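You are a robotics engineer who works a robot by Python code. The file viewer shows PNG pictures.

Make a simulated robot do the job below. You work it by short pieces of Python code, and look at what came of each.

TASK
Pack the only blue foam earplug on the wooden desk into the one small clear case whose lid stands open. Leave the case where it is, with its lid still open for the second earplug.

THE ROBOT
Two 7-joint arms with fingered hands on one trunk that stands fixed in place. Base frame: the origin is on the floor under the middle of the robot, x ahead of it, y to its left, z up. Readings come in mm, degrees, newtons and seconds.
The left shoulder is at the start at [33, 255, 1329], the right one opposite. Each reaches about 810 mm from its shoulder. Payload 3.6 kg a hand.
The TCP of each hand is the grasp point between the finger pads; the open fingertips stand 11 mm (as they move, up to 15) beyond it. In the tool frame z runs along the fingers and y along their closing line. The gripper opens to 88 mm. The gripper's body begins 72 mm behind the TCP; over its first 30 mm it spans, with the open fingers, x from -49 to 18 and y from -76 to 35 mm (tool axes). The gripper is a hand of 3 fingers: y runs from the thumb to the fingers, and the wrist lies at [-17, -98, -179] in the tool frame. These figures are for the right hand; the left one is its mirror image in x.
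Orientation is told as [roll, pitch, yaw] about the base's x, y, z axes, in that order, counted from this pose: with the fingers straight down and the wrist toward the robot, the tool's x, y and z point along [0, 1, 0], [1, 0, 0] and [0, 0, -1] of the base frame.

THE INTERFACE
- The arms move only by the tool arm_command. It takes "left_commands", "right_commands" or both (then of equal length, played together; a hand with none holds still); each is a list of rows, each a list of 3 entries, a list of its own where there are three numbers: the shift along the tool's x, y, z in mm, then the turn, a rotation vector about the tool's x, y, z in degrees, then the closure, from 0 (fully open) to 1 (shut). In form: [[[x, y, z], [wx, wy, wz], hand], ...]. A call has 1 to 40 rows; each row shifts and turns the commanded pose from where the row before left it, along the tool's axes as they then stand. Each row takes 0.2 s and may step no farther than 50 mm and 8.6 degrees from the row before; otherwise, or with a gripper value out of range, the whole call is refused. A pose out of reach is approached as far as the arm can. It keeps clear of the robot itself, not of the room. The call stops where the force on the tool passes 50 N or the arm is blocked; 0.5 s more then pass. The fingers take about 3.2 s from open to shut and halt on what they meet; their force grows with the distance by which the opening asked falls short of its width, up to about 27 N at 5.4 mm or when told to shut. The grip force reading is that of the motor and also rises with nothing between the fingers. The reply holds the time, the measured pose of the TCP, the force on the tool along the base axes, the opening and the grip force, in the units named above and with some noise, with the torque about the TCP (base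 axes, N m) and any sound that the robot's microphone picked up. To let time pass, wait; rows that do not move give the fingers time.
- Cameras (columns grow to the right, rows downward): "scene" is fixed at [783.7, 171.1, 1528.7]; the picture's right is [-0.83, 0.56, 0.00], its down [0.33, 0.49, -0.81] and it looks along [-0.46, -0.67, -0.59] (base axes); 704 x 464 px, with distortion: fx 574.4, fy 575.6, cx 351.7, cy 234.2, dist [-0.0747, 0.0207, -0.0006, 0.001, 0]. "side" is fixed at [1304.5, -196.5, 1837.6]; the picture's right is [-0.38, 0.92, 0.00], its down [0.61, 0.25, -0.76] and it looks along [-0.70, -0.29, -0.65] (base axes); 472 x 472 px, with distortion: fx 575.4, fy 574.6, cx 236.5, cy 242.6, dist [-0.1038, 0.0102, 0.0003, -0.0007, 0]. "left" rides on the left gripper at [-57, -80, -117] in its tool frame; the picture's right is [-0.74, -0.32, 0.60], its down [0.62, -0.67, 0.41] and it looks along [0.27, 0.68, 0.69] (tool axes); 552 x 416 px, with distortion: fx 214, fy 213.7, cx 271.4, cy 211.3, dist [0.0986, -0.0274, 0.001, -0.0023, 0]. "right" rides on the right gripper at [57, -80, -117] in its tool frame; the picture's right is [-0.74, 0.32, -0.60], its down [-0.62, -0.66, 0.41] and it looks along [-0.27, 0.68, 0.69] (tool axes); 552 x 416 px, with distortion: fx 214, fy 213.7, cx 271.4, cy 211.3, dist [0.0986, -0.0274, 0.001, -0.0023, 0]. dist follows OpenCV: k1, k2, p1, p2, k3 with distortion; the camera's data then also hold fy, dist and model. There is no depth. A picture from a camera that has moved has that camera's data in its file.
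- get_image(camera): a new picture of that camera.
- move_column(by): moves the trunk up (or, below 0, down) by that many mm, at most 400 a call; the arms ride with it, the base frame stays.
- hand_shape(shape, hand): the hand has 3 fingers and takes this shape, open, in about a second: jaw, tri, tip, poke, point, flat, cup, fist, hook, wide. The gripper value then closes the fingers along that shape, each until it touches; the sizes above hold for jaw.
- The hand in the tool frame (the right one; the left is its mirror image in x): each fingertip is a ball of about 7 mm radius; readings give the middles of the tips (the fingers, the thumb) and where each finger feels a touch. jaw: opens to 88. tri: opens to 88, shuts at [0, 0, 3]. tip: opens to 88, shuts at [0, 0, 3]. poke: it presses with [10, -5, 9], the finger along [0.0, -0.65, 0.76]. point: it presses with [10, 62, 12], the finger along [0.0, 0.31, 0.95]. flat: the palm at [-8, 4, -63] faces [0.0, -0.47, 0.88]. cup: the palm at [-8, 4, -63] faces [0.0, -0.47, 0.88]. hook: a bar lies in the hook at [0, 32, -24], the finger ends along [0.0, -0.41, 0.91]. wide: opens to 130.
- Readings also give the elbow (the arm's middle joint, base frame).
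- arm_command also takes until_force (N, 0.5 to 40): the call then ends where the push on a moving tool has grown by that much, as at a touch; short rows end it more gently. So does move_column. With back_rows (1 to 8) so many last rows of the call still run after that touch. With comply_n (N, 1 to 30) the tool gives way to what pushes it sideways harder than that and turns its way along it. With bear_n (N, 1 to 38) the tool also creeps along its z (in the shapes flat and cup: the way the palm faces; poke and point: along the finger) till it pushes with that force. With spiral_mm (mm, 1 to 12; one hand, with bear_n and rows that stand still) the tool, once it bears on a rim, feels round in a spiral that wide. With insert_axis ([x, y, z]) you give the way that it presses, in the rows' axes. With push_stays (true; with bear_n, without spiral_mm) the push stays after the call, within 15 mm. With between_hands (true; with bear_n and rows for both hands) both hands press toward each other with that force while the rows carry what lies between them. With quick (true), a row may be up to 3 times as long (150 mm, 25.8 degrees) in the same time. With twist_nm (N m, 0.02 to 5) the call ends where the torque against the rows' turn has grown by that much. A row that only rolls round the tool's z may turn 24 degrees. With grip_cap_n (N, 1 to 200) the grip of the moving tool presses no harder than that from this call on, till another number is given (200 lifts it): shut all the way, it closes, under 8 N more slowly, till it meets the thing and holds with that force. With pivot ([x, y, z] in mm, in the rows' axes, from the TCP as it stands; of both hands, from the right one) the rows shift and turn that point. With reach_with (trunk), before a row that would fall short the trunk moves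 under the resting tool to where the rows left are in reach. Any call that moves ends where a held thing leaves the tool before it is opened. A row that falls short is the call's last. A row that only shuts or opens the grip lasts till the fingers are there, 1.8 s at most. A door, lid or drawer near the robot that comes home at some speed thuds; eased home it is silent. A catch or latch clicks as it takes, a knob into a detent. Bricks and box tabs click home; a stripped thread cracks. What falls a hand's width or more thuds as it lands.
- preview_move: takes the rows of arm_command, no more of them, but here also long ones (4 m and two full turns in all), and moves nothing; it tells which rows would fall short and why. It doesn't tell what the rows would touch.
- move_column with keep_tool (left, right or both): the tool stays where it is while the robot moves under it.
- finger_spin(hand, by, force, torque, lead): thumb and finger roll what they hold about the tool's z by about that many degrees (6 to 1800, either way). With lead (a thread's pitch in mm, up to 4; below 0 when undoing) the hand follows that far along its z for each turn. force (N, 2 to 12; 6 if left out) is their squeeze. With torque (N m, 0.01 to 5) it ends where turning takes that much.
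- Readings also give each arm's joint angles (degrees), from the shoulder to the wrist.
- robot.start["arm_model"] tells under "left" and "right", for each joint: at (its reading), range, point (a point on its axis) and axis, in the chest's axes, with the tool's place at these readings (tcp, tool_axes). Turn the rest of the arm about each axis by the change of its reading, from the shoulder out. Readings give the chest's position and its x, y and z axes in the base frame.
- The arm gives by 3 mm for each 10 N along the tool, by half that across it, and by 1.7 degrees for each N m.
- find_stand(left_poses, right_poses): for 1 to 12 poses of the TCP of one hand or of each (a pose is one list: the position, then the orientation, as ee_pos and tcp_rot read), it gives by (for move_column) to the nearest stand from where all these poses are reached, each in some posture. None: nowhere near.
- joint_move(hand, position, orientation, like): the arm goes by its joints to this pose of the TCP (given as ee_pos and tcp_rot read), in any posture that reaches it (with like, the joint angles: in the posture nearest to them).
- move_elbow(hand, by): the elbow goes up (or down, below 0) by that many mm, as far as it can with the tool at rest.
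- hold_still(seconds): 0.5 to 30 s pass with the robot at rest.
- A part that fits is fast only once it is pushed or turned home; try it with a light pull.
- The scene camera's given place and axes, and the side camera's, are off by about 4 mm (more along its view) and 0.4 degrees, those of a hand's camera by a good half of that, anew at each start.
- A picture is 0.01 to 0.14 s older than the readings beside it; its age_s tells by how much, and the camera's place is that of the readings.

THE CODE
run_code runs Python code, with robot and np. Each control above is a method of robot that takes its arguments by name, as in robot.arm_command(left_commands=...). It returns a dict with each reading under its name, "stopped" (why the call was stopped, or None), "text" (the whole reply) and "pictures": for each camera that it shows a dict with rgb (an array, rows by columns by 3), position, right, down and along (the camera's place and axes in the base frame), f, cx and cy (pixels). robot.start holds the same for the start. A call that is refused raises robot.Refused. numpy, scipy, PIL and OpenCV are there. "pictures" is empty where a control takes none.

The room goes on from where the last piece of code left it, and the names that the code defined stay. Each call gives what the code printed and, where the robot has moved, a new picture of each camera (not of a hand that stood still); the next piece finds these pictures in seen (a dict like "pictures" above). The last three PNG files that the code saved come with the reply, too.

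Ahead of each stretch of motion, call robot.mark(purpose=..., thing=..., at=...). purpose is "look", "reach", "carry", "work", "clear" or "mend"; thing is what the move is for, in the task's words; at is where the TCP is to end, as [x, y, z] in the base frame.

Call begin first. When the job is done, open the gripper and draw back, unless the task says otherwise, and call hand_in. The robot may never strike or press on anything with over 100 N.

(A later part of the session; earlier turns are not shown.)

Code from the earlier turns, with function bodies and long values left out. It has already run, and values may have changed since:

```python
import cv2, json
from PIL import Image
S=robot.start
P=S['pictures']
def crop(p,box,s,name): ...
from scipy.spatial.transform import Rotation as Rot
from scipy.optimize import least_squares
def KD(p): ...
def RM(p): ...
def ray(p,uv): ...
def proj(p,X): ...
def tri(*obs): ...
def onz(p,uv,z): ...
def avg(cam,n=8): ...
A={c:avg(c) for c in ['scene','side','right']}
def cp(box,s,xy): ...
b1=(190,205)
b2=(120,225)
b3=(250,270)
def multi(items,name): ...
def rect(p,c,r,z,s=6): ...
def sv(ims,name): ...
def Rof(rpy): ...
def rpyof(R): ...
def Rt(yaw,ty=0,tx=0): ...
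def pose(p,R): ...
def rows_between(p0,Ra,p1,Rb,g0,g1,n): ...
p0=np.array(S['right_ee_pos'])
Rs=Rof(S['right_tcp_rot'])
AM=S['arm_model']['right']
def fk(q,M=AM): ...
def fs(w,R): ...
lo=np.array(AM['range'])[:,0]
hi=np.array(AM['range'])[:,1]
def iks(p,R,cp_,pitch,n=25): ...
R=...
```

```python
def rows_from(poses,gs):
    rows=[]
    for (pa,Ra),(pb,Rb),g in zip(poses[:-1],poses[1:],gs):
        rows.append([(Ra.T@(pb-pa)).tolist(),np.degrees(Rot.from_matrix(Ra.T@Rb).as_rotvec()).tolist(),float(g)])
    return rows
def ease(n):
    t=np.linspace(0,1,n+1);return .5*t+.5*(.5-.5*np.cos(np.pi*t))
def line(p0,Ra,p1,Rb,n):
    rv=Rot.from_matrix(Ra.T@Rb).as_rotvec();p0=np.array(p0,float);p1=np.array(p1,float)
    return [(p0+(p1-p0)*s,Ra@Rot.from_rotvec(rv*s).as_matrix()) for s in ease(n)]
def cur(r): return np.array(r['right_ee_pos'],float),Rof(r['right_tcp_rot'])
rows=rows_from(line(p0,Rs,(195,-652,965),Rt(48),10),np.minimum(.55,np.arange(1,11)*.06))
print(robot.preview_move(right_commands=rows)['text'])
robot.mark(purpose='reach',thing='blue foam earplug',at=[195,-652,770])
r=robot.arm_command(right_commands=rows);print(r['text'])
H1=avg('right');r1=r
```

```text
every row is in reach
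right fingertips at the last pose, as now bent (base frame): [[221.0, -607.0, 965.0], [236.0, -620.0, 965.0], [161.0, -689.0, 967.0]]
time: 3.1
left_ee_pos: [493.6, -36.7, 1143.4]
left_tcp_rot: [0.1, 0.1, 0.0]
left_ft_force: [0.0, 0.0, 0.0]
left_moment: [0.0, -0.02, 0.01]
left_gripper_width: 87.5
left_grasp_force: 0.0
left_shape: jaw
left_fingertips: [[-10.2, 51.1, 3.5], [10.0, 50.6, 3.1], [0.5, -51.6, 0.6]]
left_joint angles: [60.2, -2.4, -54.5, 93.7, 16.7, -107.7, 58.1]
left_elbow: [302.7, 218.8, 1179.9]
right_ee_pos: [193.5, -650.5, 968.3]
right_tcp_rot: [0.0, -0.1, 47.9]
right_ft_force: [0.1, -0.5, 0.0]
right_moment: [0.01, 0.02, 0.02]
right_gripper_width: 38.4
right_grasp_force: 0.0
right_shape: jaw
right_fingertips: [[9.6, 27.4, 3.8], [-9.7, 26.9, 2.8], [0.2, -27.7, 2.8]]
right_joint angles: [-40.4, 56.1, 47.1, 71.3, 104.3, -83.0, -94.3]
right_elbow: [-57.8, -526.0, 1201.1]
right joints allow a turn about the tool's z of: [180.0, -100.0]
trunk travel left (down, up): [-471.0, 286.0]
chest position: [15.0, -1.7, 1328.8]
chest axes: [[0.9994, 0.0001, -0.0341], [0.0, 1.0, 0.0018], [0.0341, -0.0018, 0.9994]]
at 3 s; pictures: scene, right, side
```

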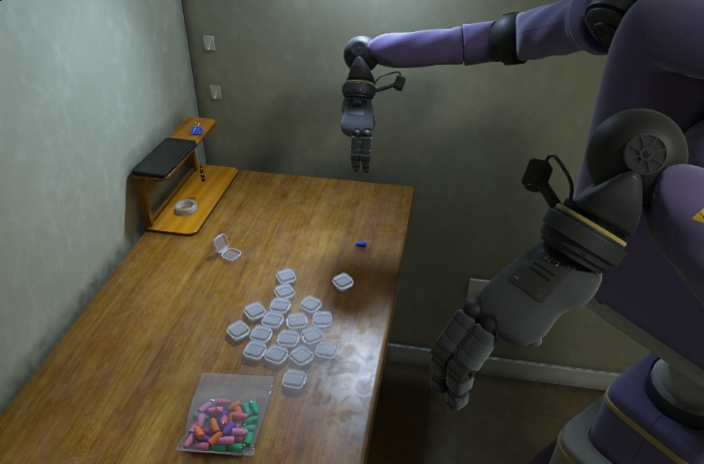

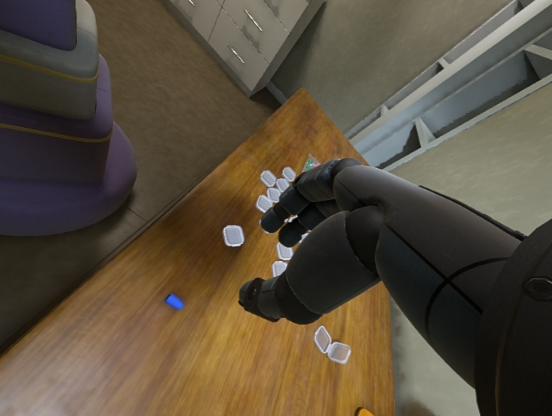

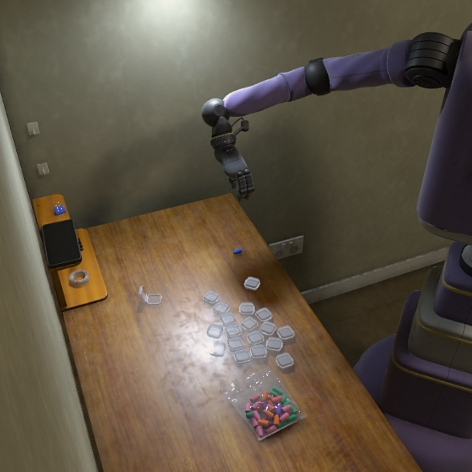

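```python
def blue(p,c,r=25):
    x0,y0=max(0,int(c[0])-r),max(0,int(c[1])-r)
    im=p['rgb'][y0:y0+2*r,x0:x0+2*r].astype(float)
    m=(im[...,2]-im[...,0]>12)&(im[...,2]-im[...,1]>10)
    ys,xs=np.nonzero(m);return np.array([xs.mean()+x0,ys.mean()+y0])
u1=blue(H1,(175,301));print(u1)
us=cp(b1,6,(1028,234));ud=cp(b2,7,(824,184))
print(tri((H1,u1),(A['scene'],us),(A['side'],ud)))
r=robot.move_column(by=-140);print(r['text'])
H2=avg('right');r2=r
```

```text
[174.16 301.48]
(array([ 191.81, -654.24,  763.63]), [0.7, 2.0, 1.5])
time: 6.0
left_ee_pos: [494.9, -36.2, 1003.4]
left_tcp_rot: [0.1, 0.0, 0.0]
left_ft_force: [0.1, -0.4, 0.0]
left_moment: [0.01, 0.0, 0.04]
left_gripper_width: 87.5
left_grasp_force: 0.0
left_shape: jaw
left_fingertips: [[-10.2, 51.1, 3.5], [10.0, 50.6, 3.1], [0.5, -51.6, 0.6]]
left_joint angles: [51.4, -12.1, -43.0, 100.0, -3.4, -114.3, 42.9]
left_elbow: [288.6, 166.4, 992.2]
right_ee_pos: [194.5, -651.5, 828.1]
right_tcp_rot: [0.1, 0.1, 48.1]
right_ft_force: [0.1, 0.2, -0.9]
right_moment: [0.0, -0.02, 0.02]
right_gripper_width: 38.4
right_grasp_force: 0.0
right_shape: jaw
right_fingertips: [[9.6, 27.4, 3.8], [-9.7, 26.9, 2.8], [0.2, -27.7, 2.8]]
right_joint angles: [-25.6, 46.7, 57.2, 73.1, 87.9, -97.3, -94.5]
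right_elbow: [-28.1, -497.5, 1015.5]
trunk travel left (down, up): [-331.0, 426.0]
chest position: [44.2, -1.5, 1187.2]
chest axes: [[0.9941, 0.0002, -0.1087], [0.0, 1.0, 0.0019], [0.1087, -0.0019, 0.9941]]
at 6 s; pictures: scene, right, left, side
```

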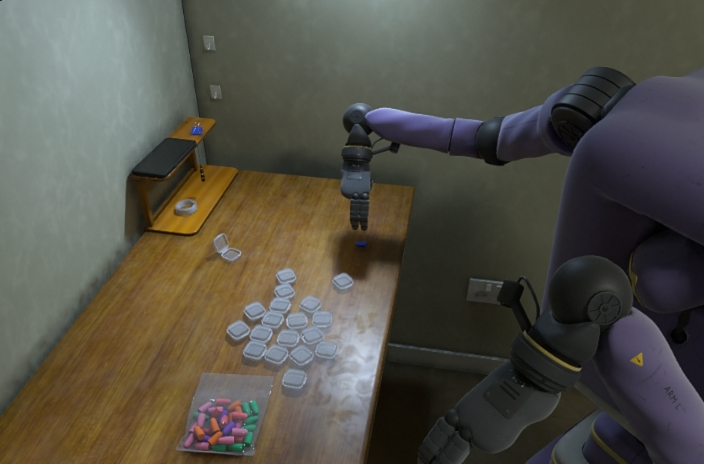

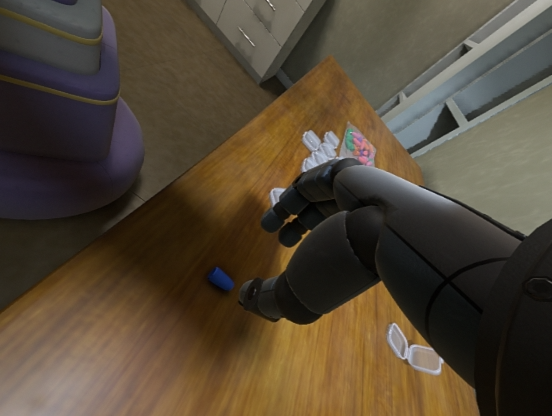

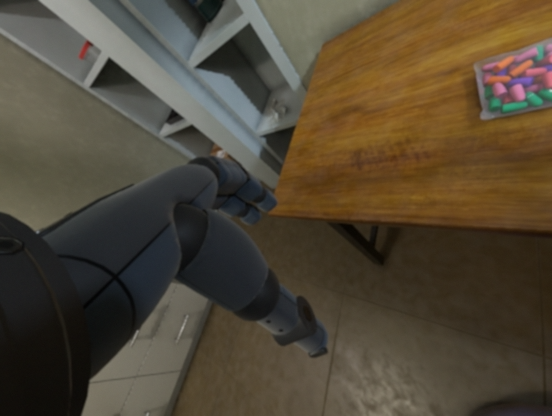

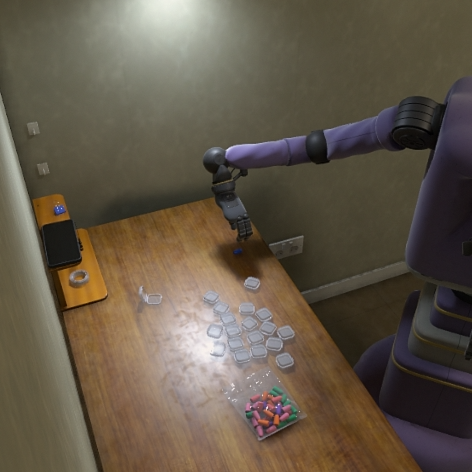

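```python
u2=blue(H2,(221,279));print(u2)
print(tri((H1,u1),(H2,u2)));print(tri((H1,u1),(H2,u2),(A['scene'],us),(A['side'],ud)))
B2={c:avg(c) for c in ['scene','side']}
def bright(p,g=.6):
    q=dict(p);q['rgb']=(255*(p['rgb']/255.)**g).astype(np.uint8);return q
def over(p,c,rad,s,pts=(),balls=(),lines=(),g=.65):
    q=bright(p,g);x0,y0=c[0]-rad,c[1]-rad
    im=np.array(Image.fromarray(q['rgb']).crop((x0,y0,x0+2*rad,y0+2*rad)).resize((2*rad*s,2*rad*s),Image.BICUBIC))
    T=lambda X:((proj(p,X)-[x0,y0]+.5)*s-.5).round().astype(np.int32)
    for X in pts: cv2.circle(im,tuple(map(int,T(X)[0])),2,(255,0,0),-1)
    for X,rr in balls:
        d=X-p['position'];d/=np.linalg.norm(d);a=np.cross(d,[0,0,1.]);a/=np.linalg.norm(a);b=np.cross(d,a)
        t=np.linspace(0,2*np.pi,40)[:,None]
        cv2.polylines(im,[T(X+rr*(a*np.cos(t)+b*np.sin(t)))],True,(0,255,0),1)
    for L in lines: cv2.polylines(im,[T(L)],False,(255,255,0),1)
    return im
def tips(r):
    p,R=cur(r);return [p+R@np.array(t) for t in r['right_fingertips']]
bl=[(t,7) for t in tips(r2)]
sv([over(H2,(255,255),64,7,balls=bl),over(B2['scene'],(360,222),32,14,balls=bl)],'a.png')
# desk height by texture agreement
def samp(p,c,r,z,s=1):
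    n=int(2*r*s);g=(np.arange(n)+.5)/s-r
    X=c[0]-g[:,None]+0*g[None,:]; Y=c[1]-g[None,:]+0*g[:,None]
    uv=proj(p,np.stack([X.ravel(),Y.ravel(),np.full(n*n,z)],1)).reshape(n,n,2).astype(np.float32)
    im=np.log(cv2.remap(p['rgb'][...,:2].astype(np.float32).mean(2),uv[...,0],uv[...,1],cv2.INTER_CUBIC).clip(1))
    return cv2.GaussianBlur(im,(0,0),1)-cv2.GaussianBlur(im,(0,0),4)
for c in [(130,-700),(200,-760),(280,-760),(150,-800),(260,-840)]:
    zs=np.arange(745,772,.5)
    sc=[np.corrcoef(samp(H1,c,30,z).ravel(),samp(H2,c,30,z).ravel())[0,1] for z in zs]
    print(c,zs[np.argmax(sc)],round(max(sc),2))
sv([rect(bright(h),(193,-653),30,763.5,9) for h in [H1,H2]],'b.png')
sv([rect(h,(444,-782),40,765,6) for h in [A['right'],H1,H2]],'c.png')
```

```text
[220.59 278.85]
(array([ 192.73, -653.8 ,  757.81]), [0.1, 0.1])
(array([ 191.24, -654.42,  763.01]), [0.3, 1.0, 2.3, 1.5])
(130, -700) 745.0 0.01
(200, -760) 756.0 0.0
(280, -760) 749.0 0.11
numpy/lib/_function_base_impl.py:3065: RuntimeWarning: invalid value encountered in divide
  c /= stddev[:, None]
numpy/lib/_function_base_impl.py:3066: RuntimeWarning: invalid value encountered in divide
  c /= stddev[None, :]
(150, -800) 745.0 nan
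(260, -840) 745.0 nan
at 6 s; pictures: a.png, b.png, c.png
```

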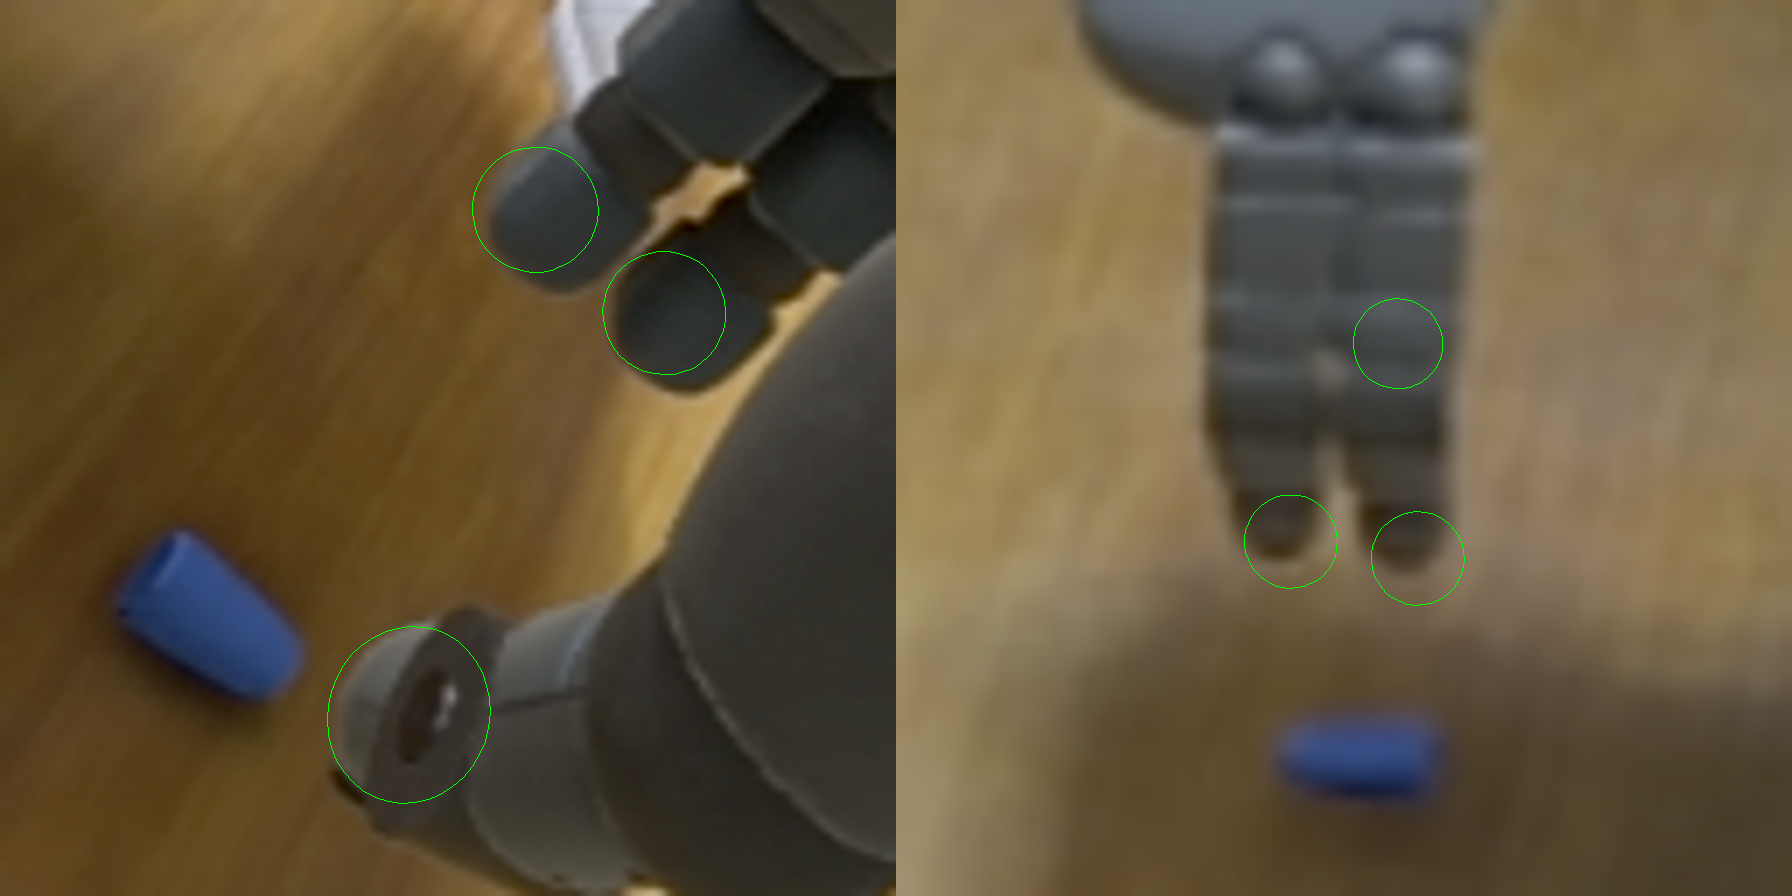

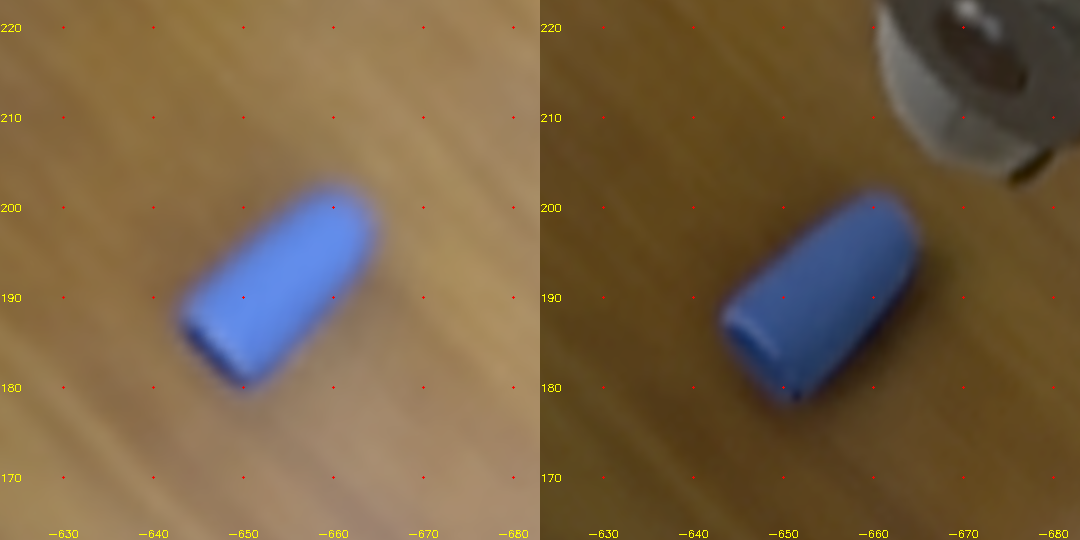

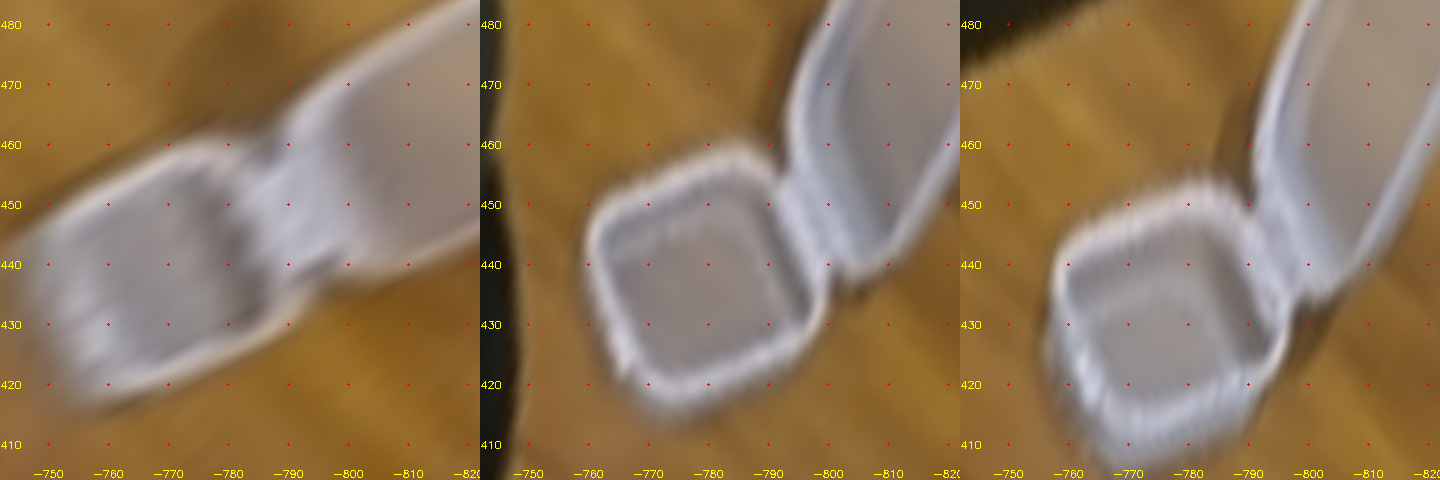

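```python
H0=A['right']
def adj(p,x):
    q=dict(p);M=RM(p)
    q['position']=np.array(p['position'])+M.T@x[:3]
    M2=Rot.from_rotvec(np.radians(x[3:])).as_matrix()@M
    q['right'],q['down'],q['along']=M2;return q
pj=lambda p,xy,z:proj(p,[*xy,z])[0]
obs={'plug':[(0,A['scene'],us),(1,A['side'],ud),(2,H1,u1),(2,H2,u2)],
'case':[(0,A['scene'],pj(A['scene'],(448,-782),765)),(1,A['side'],pj(A['side'],(443.3,-781.3),765)),(2,H0,pj(H0,(438.8,-771),765)),(2,H1,pj(H1,(438.5,-779.5),765)),(2,H2,pj(H2,(432.5,-776.3),765))],
'lone':[(0,A['scene'],cp(b1,6,(918,457))),(1,A['side'],cp(b2,7,(925,408))),(2,H0,cp(b3,6,(370,435))),(2,H1,(233,235.5))]}
def BA(obs,known=[]):
    names=list(obs)
    x0=np.r_[np.zeros(18),np.concatenate([tri(*[(p,u) for _,p,u in obs[n]])[0] for n in names])]
    sig=np.array([3,3,5,.3,.3,.3]*2+[1.5,1.5,2.5,.17,.17,.17])
    def f(x):
        e=[x[:18]/sig]
        for i,n in enumerate(names):
            for c,p,u in obs[n]: e.append((proj(adj(p,x[6*c:6*c+6]),x[18+3*i:21+3*i])[0]-u)/.4)
        for c,p,u,X,s in known: e.append((proj(adj(p,x[6*c:6*c+6]),X)[0]-u)/s)
        return np.concatenate(e)
    s=least_squares(f,x0);sd=np.sqrt(np.diag(np.linalg.inv(s.jac.T@s.jac)))
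    print('cost',s.cost,'\n',s.x[:18].reshape(3,6),'\n',s.fun[18:])
    for i,n in enumerate(names):print(n,s.x[18+3*i:21+3*i],sd[18+3*i:21+3*i])
    return s.x[:18].reshape(3,6),{n:s.x[18+3*i:21+3*i] for i,n in enumerate(names)}
cal,XX=BA(obs)
print(tri(*[(p,u) for _,p,u in obs['case'][2:]]),tri(*[(p,u) for _,p,u in obs['lone'][2:]]))
sv([over(adj(H2,cal[2]),(255,255),48,6,balls=bl),over(adj(B2['scene'],cal[0]),(360,222),32,9,balls=bl),over(adj(B2['side'],cal[1]),(240,235),24,12,balls=bl)],'a.png')
sv([over(H1,(233,236),20,12,pts=[onz(H1,(233,235.5),760)]),over(H1,(330,345),30,8),over(H2,(412,350),30,8)],'b.png')
```

```text
cost 3.258740788956395 
 [[ 0.16  1.03  2.93  0.16 -0.11  0.02]
 [ 0.01  0.69  0.09  0.18  0.    0.07]
 [-0.38 -0.34 -2.3  -0.13 -0.01 -0.05]] 
 [-0.29 -0.24 -0.01  0.05  0.33  0.06 -0.35 -0.12  0.59  0.03  0.07  0.16
 -0.5  -0.5  -0.21 -0.84  0.49  0.97 -0.28  0.29 -0.06 -0.13  0.09  0.21
 -0.05 -0.24]
plug [ 191.72 -653.33  757.66] [1.22 1.2  2.14]
case [ 445.17 -780.87  758.69] [1.12 1.18 2.13]
lone [ 296.89 -568.86  760.53] [1.08 1.23 2.03]
(array([ 444.4 , -780.74,  758.91]), [0.2, 0.8, 0.8]) (array([ 297.65, -569.94,  759.77]), [0.3, 0.3])
at 6 s; pictures: a.png, b.png
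```

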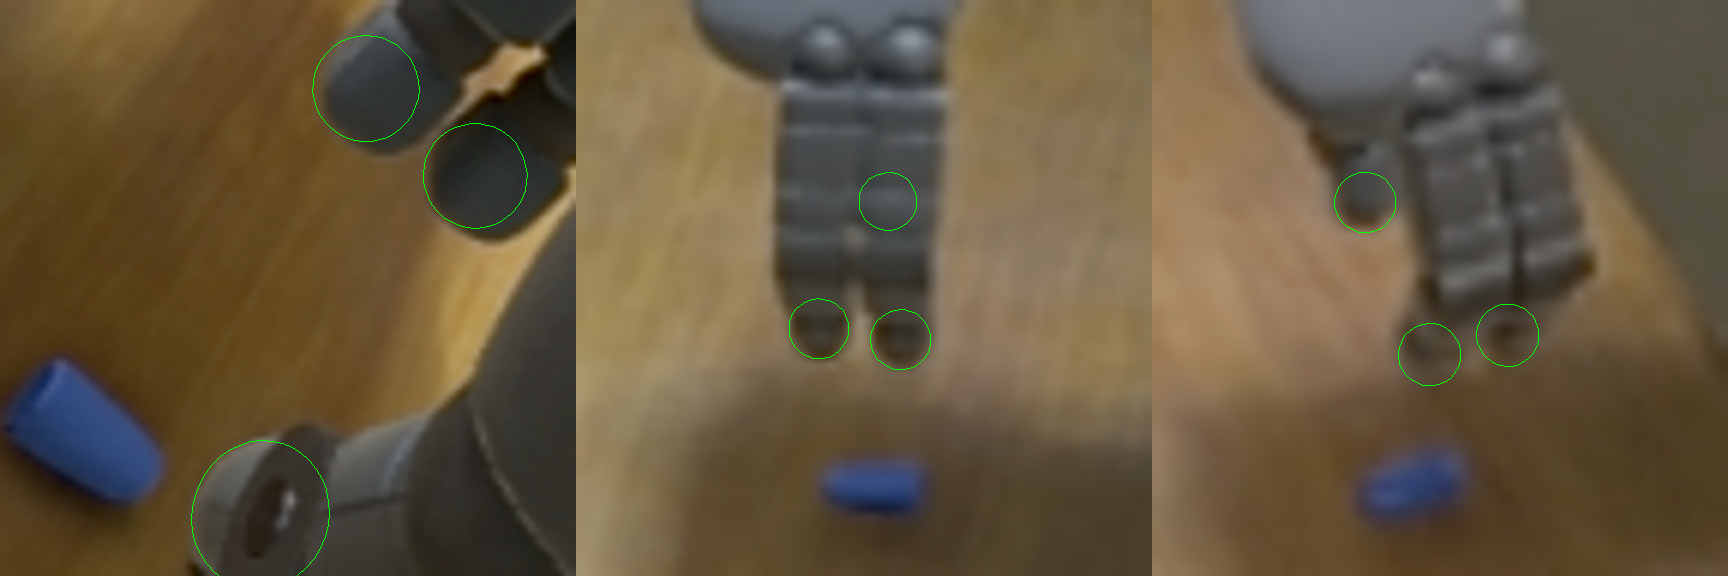

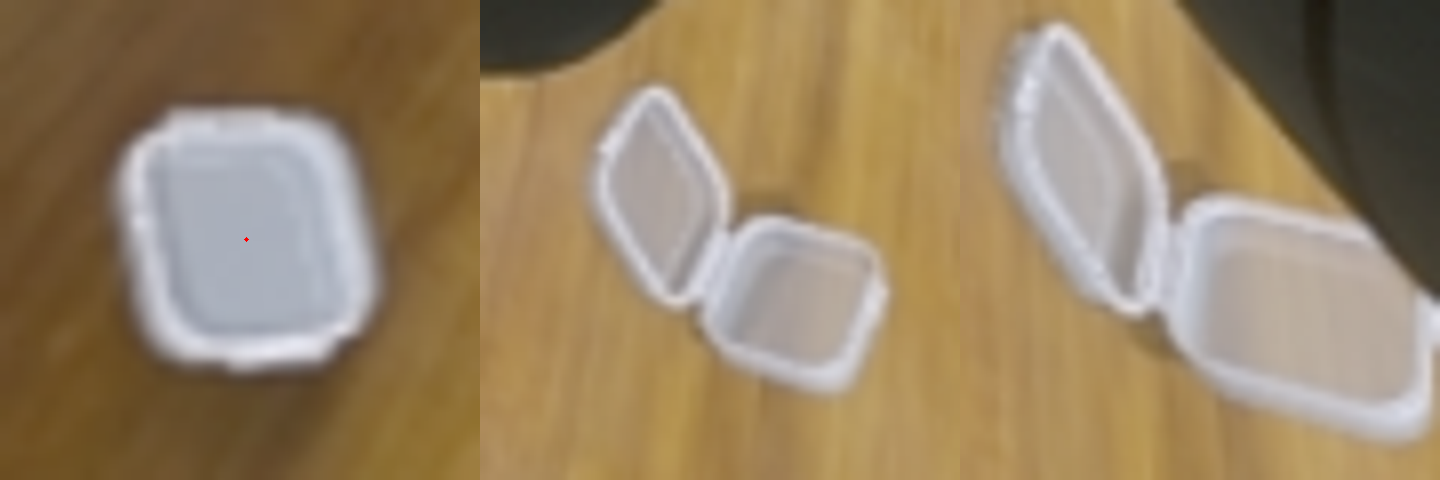

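```python
p,R=cur(r)
robot.mark(purpose='reach',thing='blue foam earplug',at=[191.8,-653.4,763])
r=robot.arm_command(right_commands=rows_from(line(p,R,(191.8,-653.4,772),Rt(47),5),np.linspace(.58,.68,5)))
def show(r): print('\n'.join(l for l in r['text'].split('\n') if not l.startswith('left_') and not l.startswith('chest a')))
show(r);H3=avg('right');r3=r;B3={c:avg(c) for c in ['scene','side']}
u3=blue(H3,proj(H3,XX['plug'])[0]);print(u3,proj(adj(H3,cal[2]),XX['plug']))
bl=[(t,7) for t in tips(r)]
sv([over(adj(H3,cal[2]),(265,255),40,8,balls=bl,pts=[XX['plug']]),over(adj(B3['scene'],cal[0]),(360,236),20,16,balls=bl),over(adj(B3['side'],cal[1]),(238,247),20,16,balls=bl)],'a.png')
```

```text
time: 7.5
right_ee_pos: [191.4, -653.5, 771.0]
right_tcp_rot: [-0.1, 0.0, 47.1]
right_ft_force: [0.6, -0.3, 0.0]
right_moment: [0.04, -0.01, 0.0]
right_gripper_width: 28.1
right_grasp_force: 0.0
right_shape: jaw
right_fingertips: [[9.5, 21.0, 4.4], [-10.6, 21.0, 4.0], [-0.7, -21.6, 1.5]]
right_joint angles: [-21.2, 45.2, 51.2, 64.3, 85.5, -92.2, -101.8]
right_elbow: [-16.3, -491.6, 999.0]
right joints allow a turn about the tool's z of: [320.0, -90.0]
trunk travel left (down, up): [-331.0, 426.0]
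chest position: [44.2, -1.5, 1187.2]
[256.37 259.22] [[254.78 259.32]]
at 7 s; pictures: scene, right, side, a.png
```

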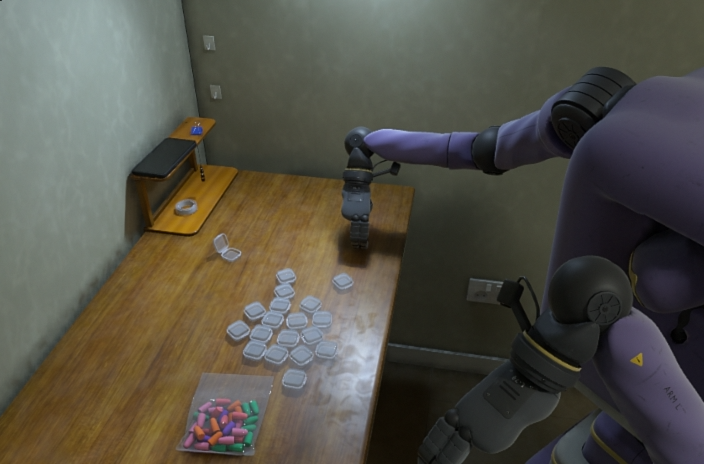

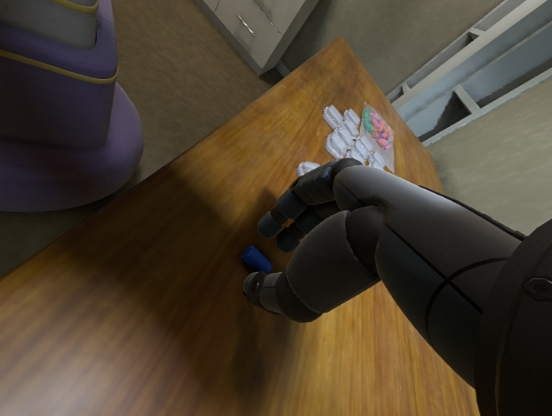

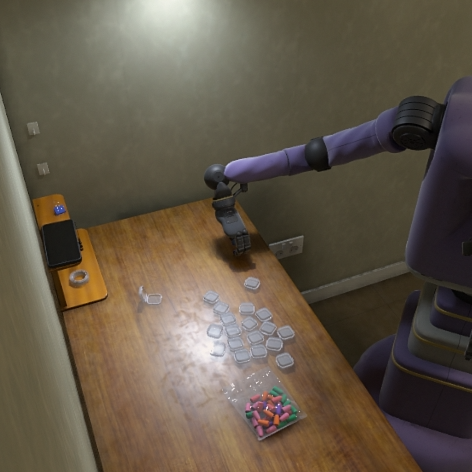

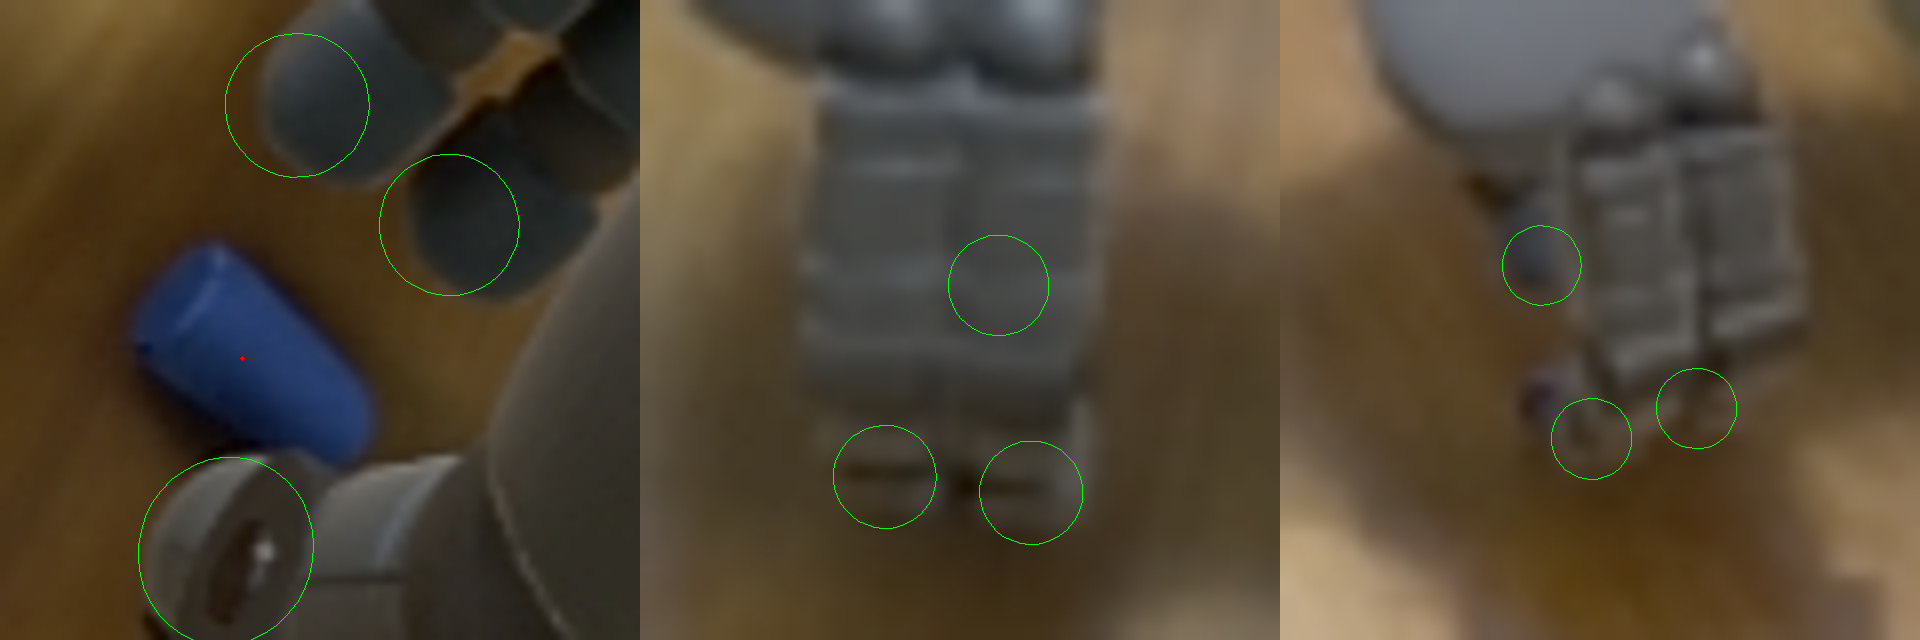

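```python
def plugpts(c,az,el,L=24,rb=6.2,rt=4.2):
    a=np.array([np.cos(np.radians(az))*np.cos(np.radians(el)),np.sin(np.radians(az))*np.cos(np.radians(el)),np.sin(np.radians(el))])
    b=np.cross([0,0,1.],a);b/=np.linalg.norm(b);n=np.cross(a,b);t=np.linspace(0,2*np.pi,32)[:,None]
    prof=[(-L/2,rb-.6),(-L/2+.8,rb),(0,.65*rb+.35*rt)]+[(L/2-rt+rt*np.sin(x),rt*np.cos(x)) for x in np.linspace(0,1.5,6)]
    return np.vstack([c+a*s+rr*(b*np.cos(t)+n*np.sin(t)) for s,rr in prof])
from scipy.spatial import ConvexHull
def contour(p,c,r=24,s=6):
    x0,y0=int(c[0])-r,int(c[1])-r
    im=cv2.resize(p['rgb'][y0:y0+2*r,x0:x0+2*r].astype(np.float32),None,fx=s,fy=s,interpolation=cv2.INTER_CUBIC)
    d=im[...,2]-im[...,1]
    m=(d>3).astype(np.uint8)&cv2.dilate((d>18).astype(np.uint8),np.ones((3*s,3*s),np.uint8))
    cs=max(cv2.findContours(m,cv2.RETR_EXTERNAL,cv2.CHAIN_APPROX_NONE)[0],key=len)[::4,0]
    return (cs+.5)/s-.5+[x0,y0]
def sd(uv,pts):
    h=ConvexHull(uv).equations;return (pts@h[:,:2].T+h[:,2]).max(1)
for cc in [cal[2],cal[2]*0]:
    V=[(adj(h,cc),contour(h,u)) for h,u in [(H1,u1),(H2,u2),(H3,u3)]]
    f=lambda x:np.concatenate([sd(proj(h,plugpts(x[:3],x[3],-4,*x[4:])),c) for h,c in V])
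    s=least_squares(f,[192,-654,758,-43,24,6.2,4.2],loss='soft_l1',f_scale=.3);print(s.x,np.std(s.fun))
    p,R=cur(r);print('in tool',R.T@(s.x[:3]-p))
print(H3['position']-R@[57,-80,-117],p)
```

```text
[ 191.36 -655.17  761.96  -43.24   24.28    6.6     5.07] 0.5451197904713482
in tool [-1.09 -1.25  9.04]
[ 192.79 -655.4   760.9   -43.31   24.24    6.59    5.08] 0.5173054442071343
in tool [-2.29 -0.45 10.11]
[ 192.66 -654.74  772.4 ] [ 191.4 -653.5  771. ]
at 7 s; pictures: none, as the robot has not moved
```

```python
rows=[[[-.1,-.3,1.5],[0,0,0],.68]]*2+[[[0,0,1.],[0,0,0],.68]]*9+[[[0,0,-1.2],[0,0,0],.68]]
r=robot.arm_command(right_commands=rows,until_force=2,back_rows=1);show(r)
H4=avg('right');r4=r
bl=[(t,7) for t in tips(r)]
sv([over(H4,(265,255),40,10,balls=bl)],'a.png')
```

```text
time: 10.5
right_ee_pos: [193.0, -653.2, 764.3]
right_tcp_rot: [-0.1, 0.1, 47.1]
right_ft_force: [0.4, -1.6, -0.7]
right_moment: [0.0, -0.04, -0.01]
right_gripper_width: 26.4
right_grasp_force: 0.0
right_shape: jaw
right_fingertips: [[9.5, 21.0, 4.4], [-10.6, 21.0, 4.0], [0.0, -22.2, 2.6]]
right_joint angles: [-20.2, 45.1, 50.2, 62.8, 85.0, -91.5, -102.9]
right_elbow: [-12.1, -490.4, 995.4]
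right joints allow a turn about the tool's z of: [320.0, -90.0]
a touch in row 11; it went on from row 12
trunk travel left (down, up): [-330.0, 427.0]
chest position: [44.2, -1.5, 1187.2]
at 11 s; pictures: scene, right, side, a.png
```

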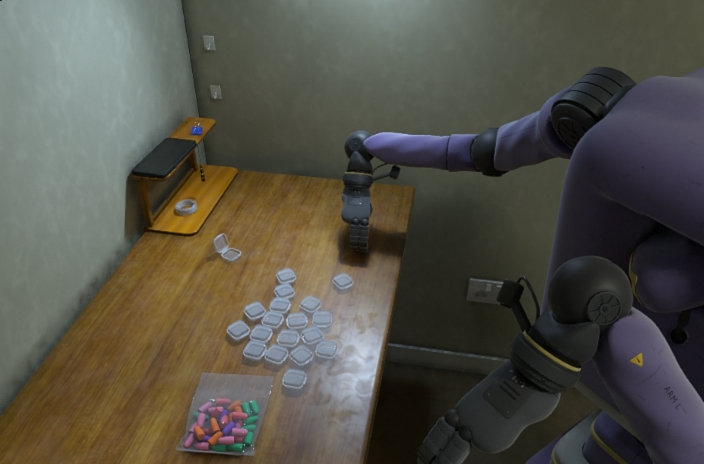

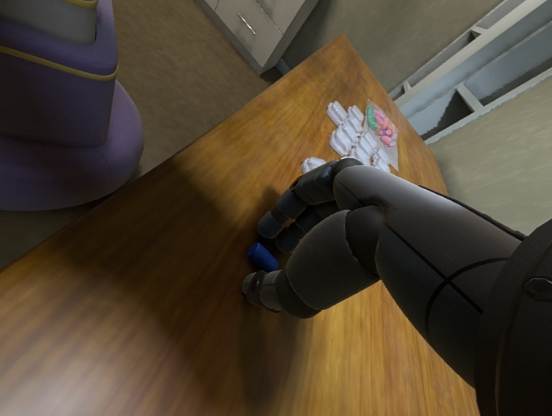

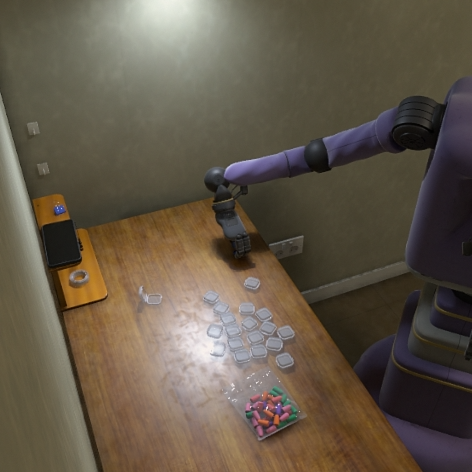

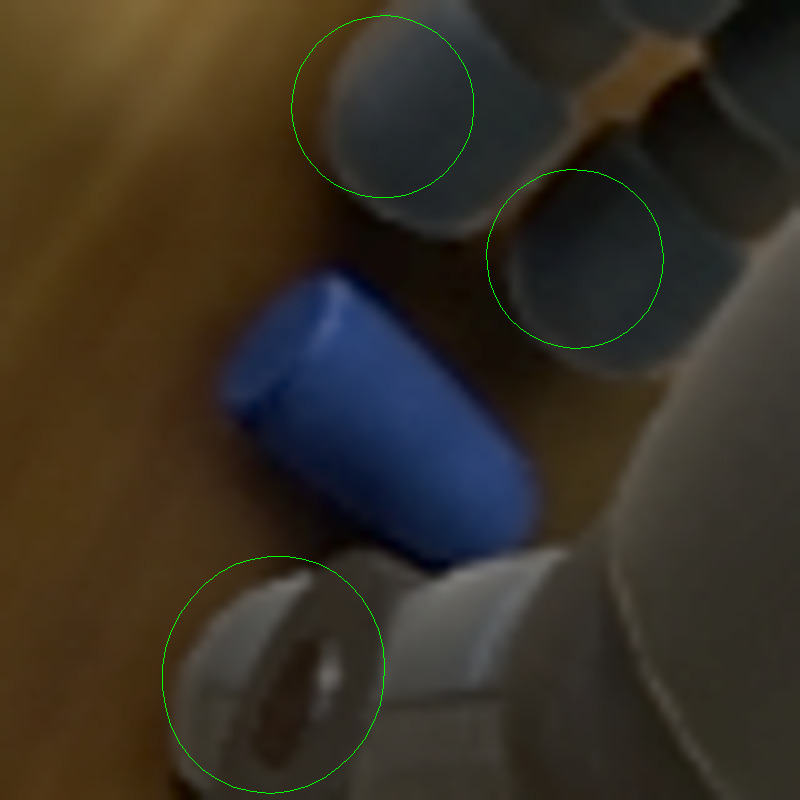

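```python
r=robot.arm_command(right_commands=[[[0,0,0],[0,0,0],1.]]*2,grip_cap_n=4);show(r)
H5=avg('right');r5=r
bl=[(t,7) for t in tips(r)]
sv([over(H5,(265,255),40,10,balls=bl,g=.5)],'a.png')
```

```text
time: 12.5
right_ee_pos: [193.2, -653.2, 764.8]
right_tcp_rot: [-0.1, 0.0, 47.1]
right_ft_force: [0.7, 2.1, 1.4]
right_mean force: [0.07, 0.18, 0.4]
right_moment: [0.0, 0.01, 0.03]
right_gripper_width: 0.1
right_grasp_force: 3.6
right_shape: jaw
right_fingertips: [[10.1, 3.9, 4.7], [-9.9, 4.6, 5.0], [-0.2, -7.5, 3.9]]
right_joint angles: [-20.2, 45.1, 50.2, 62.8, 85.1, -91.5, -102.9]
right_elbow: [-12.1, -490.4, 995.4]
right joints allow a turn about the tool's z of: [320.0, -90.0]
trunk travel left (down, up): [-330.0, 427.0]
chest position: [44.3, -1.3, 1187.2]
at 13 s; pictures: scene, right, side, a.png
```

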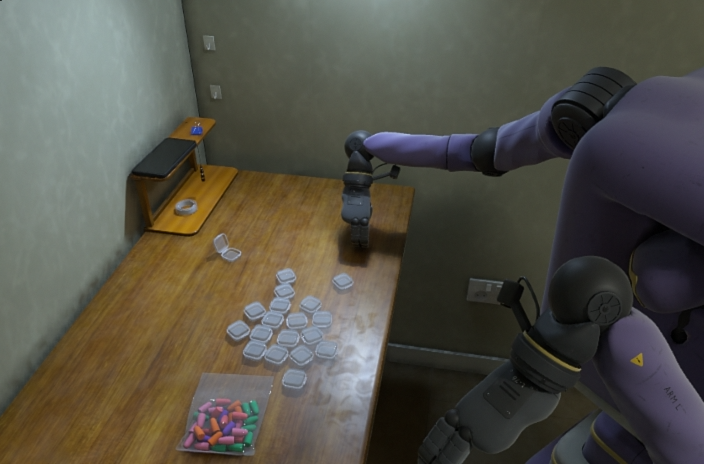

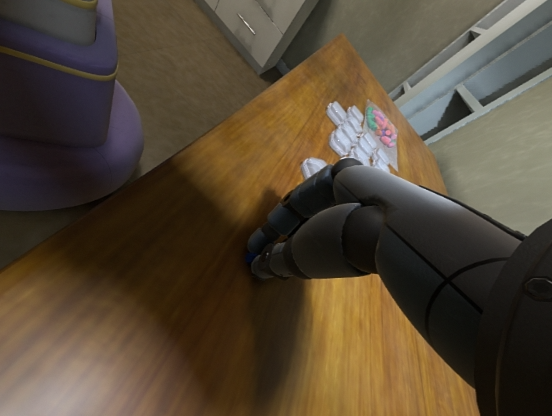

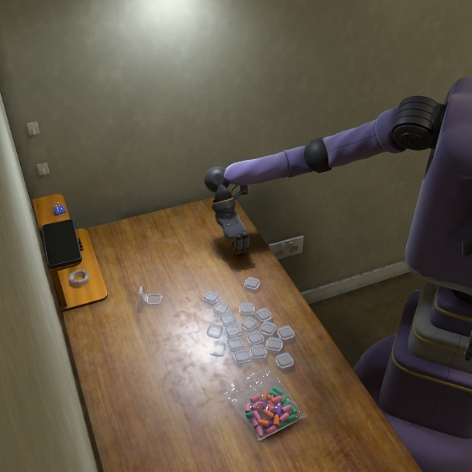

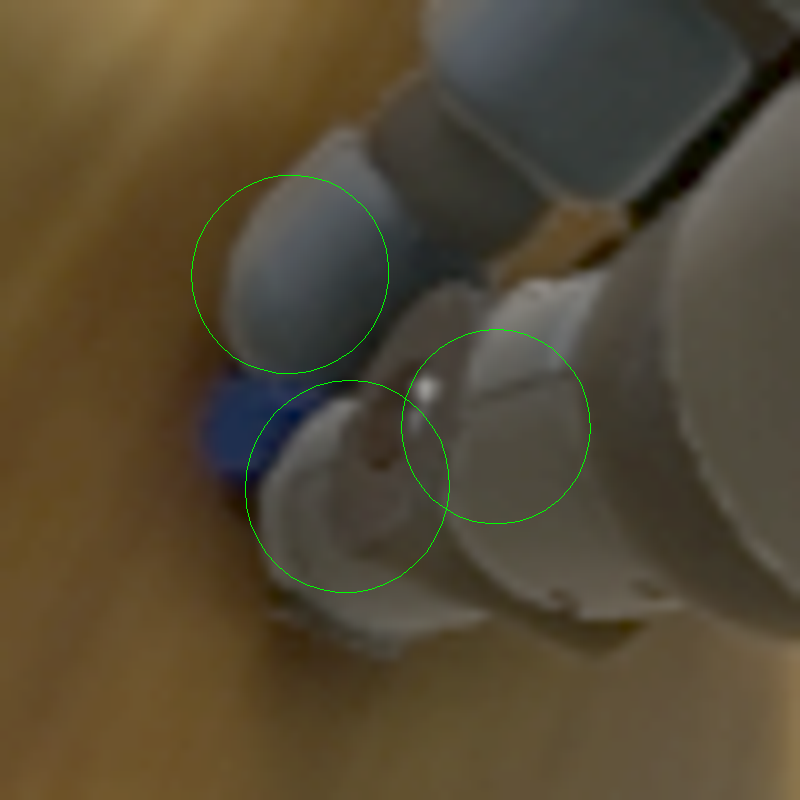

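```python
print([k for k in r.keys()])
B5={c:avg(c) for c in ['scene','side']}
sv([over(H4,(260,257),22,16,g=.45),over(H5,(260,257),22,16,g=.45)],'a.png')
sv([over(adj(B5['scene'],cal[0]),(360,240),16,20,g=.5),over(adj(B5['side'],cal[1]),(238,249),16,20,g=.5)],'b.png')
```

```text
['stopped', 'text', 'time', 'left_ee_pos', 'left_tcp_rot', 'left_ft_force', 'left_mean force', 'left_moment', 'left_gripper_width', 'left_grasp_force', 'left_shape', 'left_fingertips', 'left_joint angles', 'left_elbow', 'right_ee_pos', 'right_tcp_rot', 'right_ft_force', 'right_mean force', 'right_moment', 'right_gripper_width', 'right_grasp_force', 'right_shape', 'right_fingertips', 'right_joint angles', 'right_elbow', "right joints allow a turn about the tool's z of", 'trunk travel left (down, up)', 'chest position', 'chest axes', 'pictures']
at 13 s; pictures: a.png, b.png
```

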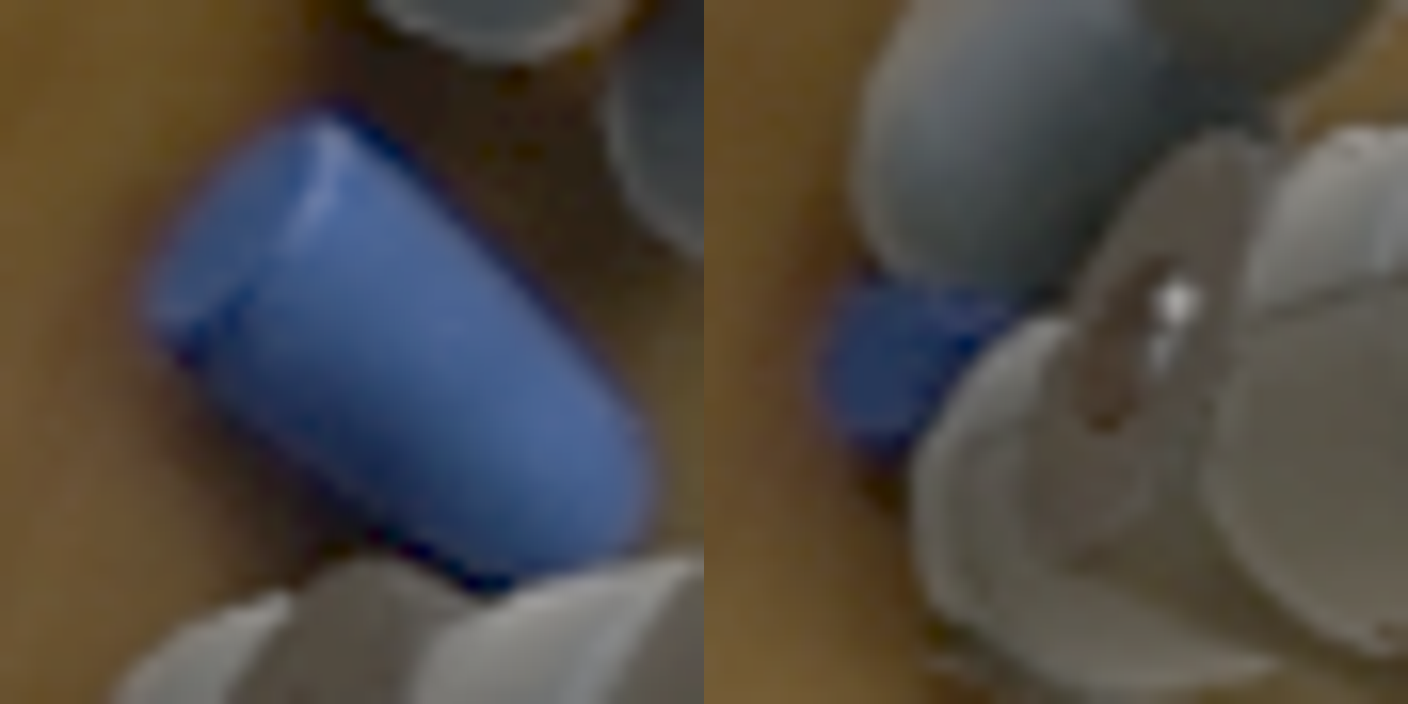

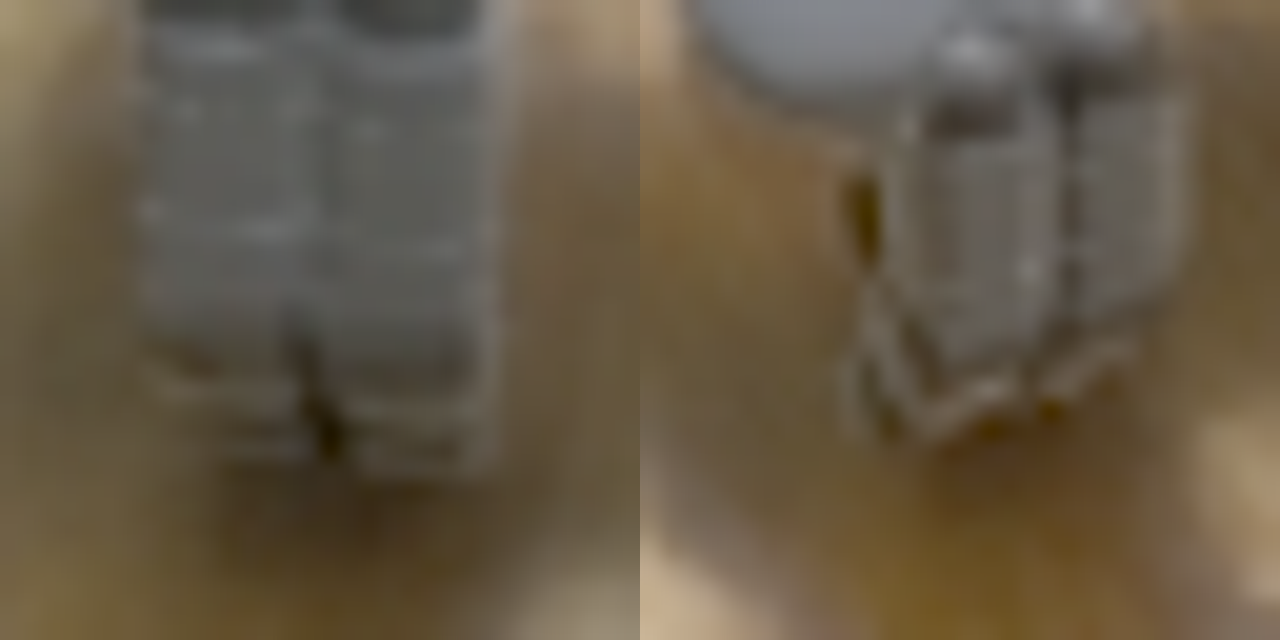

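```python
robot.mark(purpose='carry',thing='blue foam earplug',at=[445,-781,773])
r=robot.arm_command(right_commands=[[[0,0,-d],[0,0,0],1.] for d in (2,5,8,8,5)]);show(r)
H6=avg('right');r6=r;B6={c:avg(c) for c in ['scene','side']}
sv([over(H6,(255,260),32,10,g=.5),over(adj(B6['scene'],cal[0]),(360,236),16,20,g=.5),over(adj(B6['side'],cal[1]),(238,245),16,20,g=.5)],'a.png')
```

```text
time: 13.9
right_ee_pos: [192.0, -655.3, 791.8]
right_tcp_rot: [-0.1, 0.1, 47.1]
right_ft_force: [-0.1, 0.1, 0.5]
right_moment: [-0.02, -0.02, -0.02]
right_gripper_width: 0.1
right_grasp_force: 4.0
right_shape: jaw
right_fingertips: [[10.1, 3.9, 4.7], [-9.9, 4.6, 5.0], [-0.2, -7.5, 3.9]]
right_joint angles: [-23.0, 45.4, 53.7, 67.8, 86.1, -94.0, -99.0]
right_elbow: [-18.5, -495.1, 1001.8]
right joints allow a turn about the tool's z of: [320.0, -90.0]
trunk travel left (down, up): [-330.0, 427.0]
chest position: [44.2, -1.5, 1187.2]
at 14 s; pictures: scene, right, side, a.png
```

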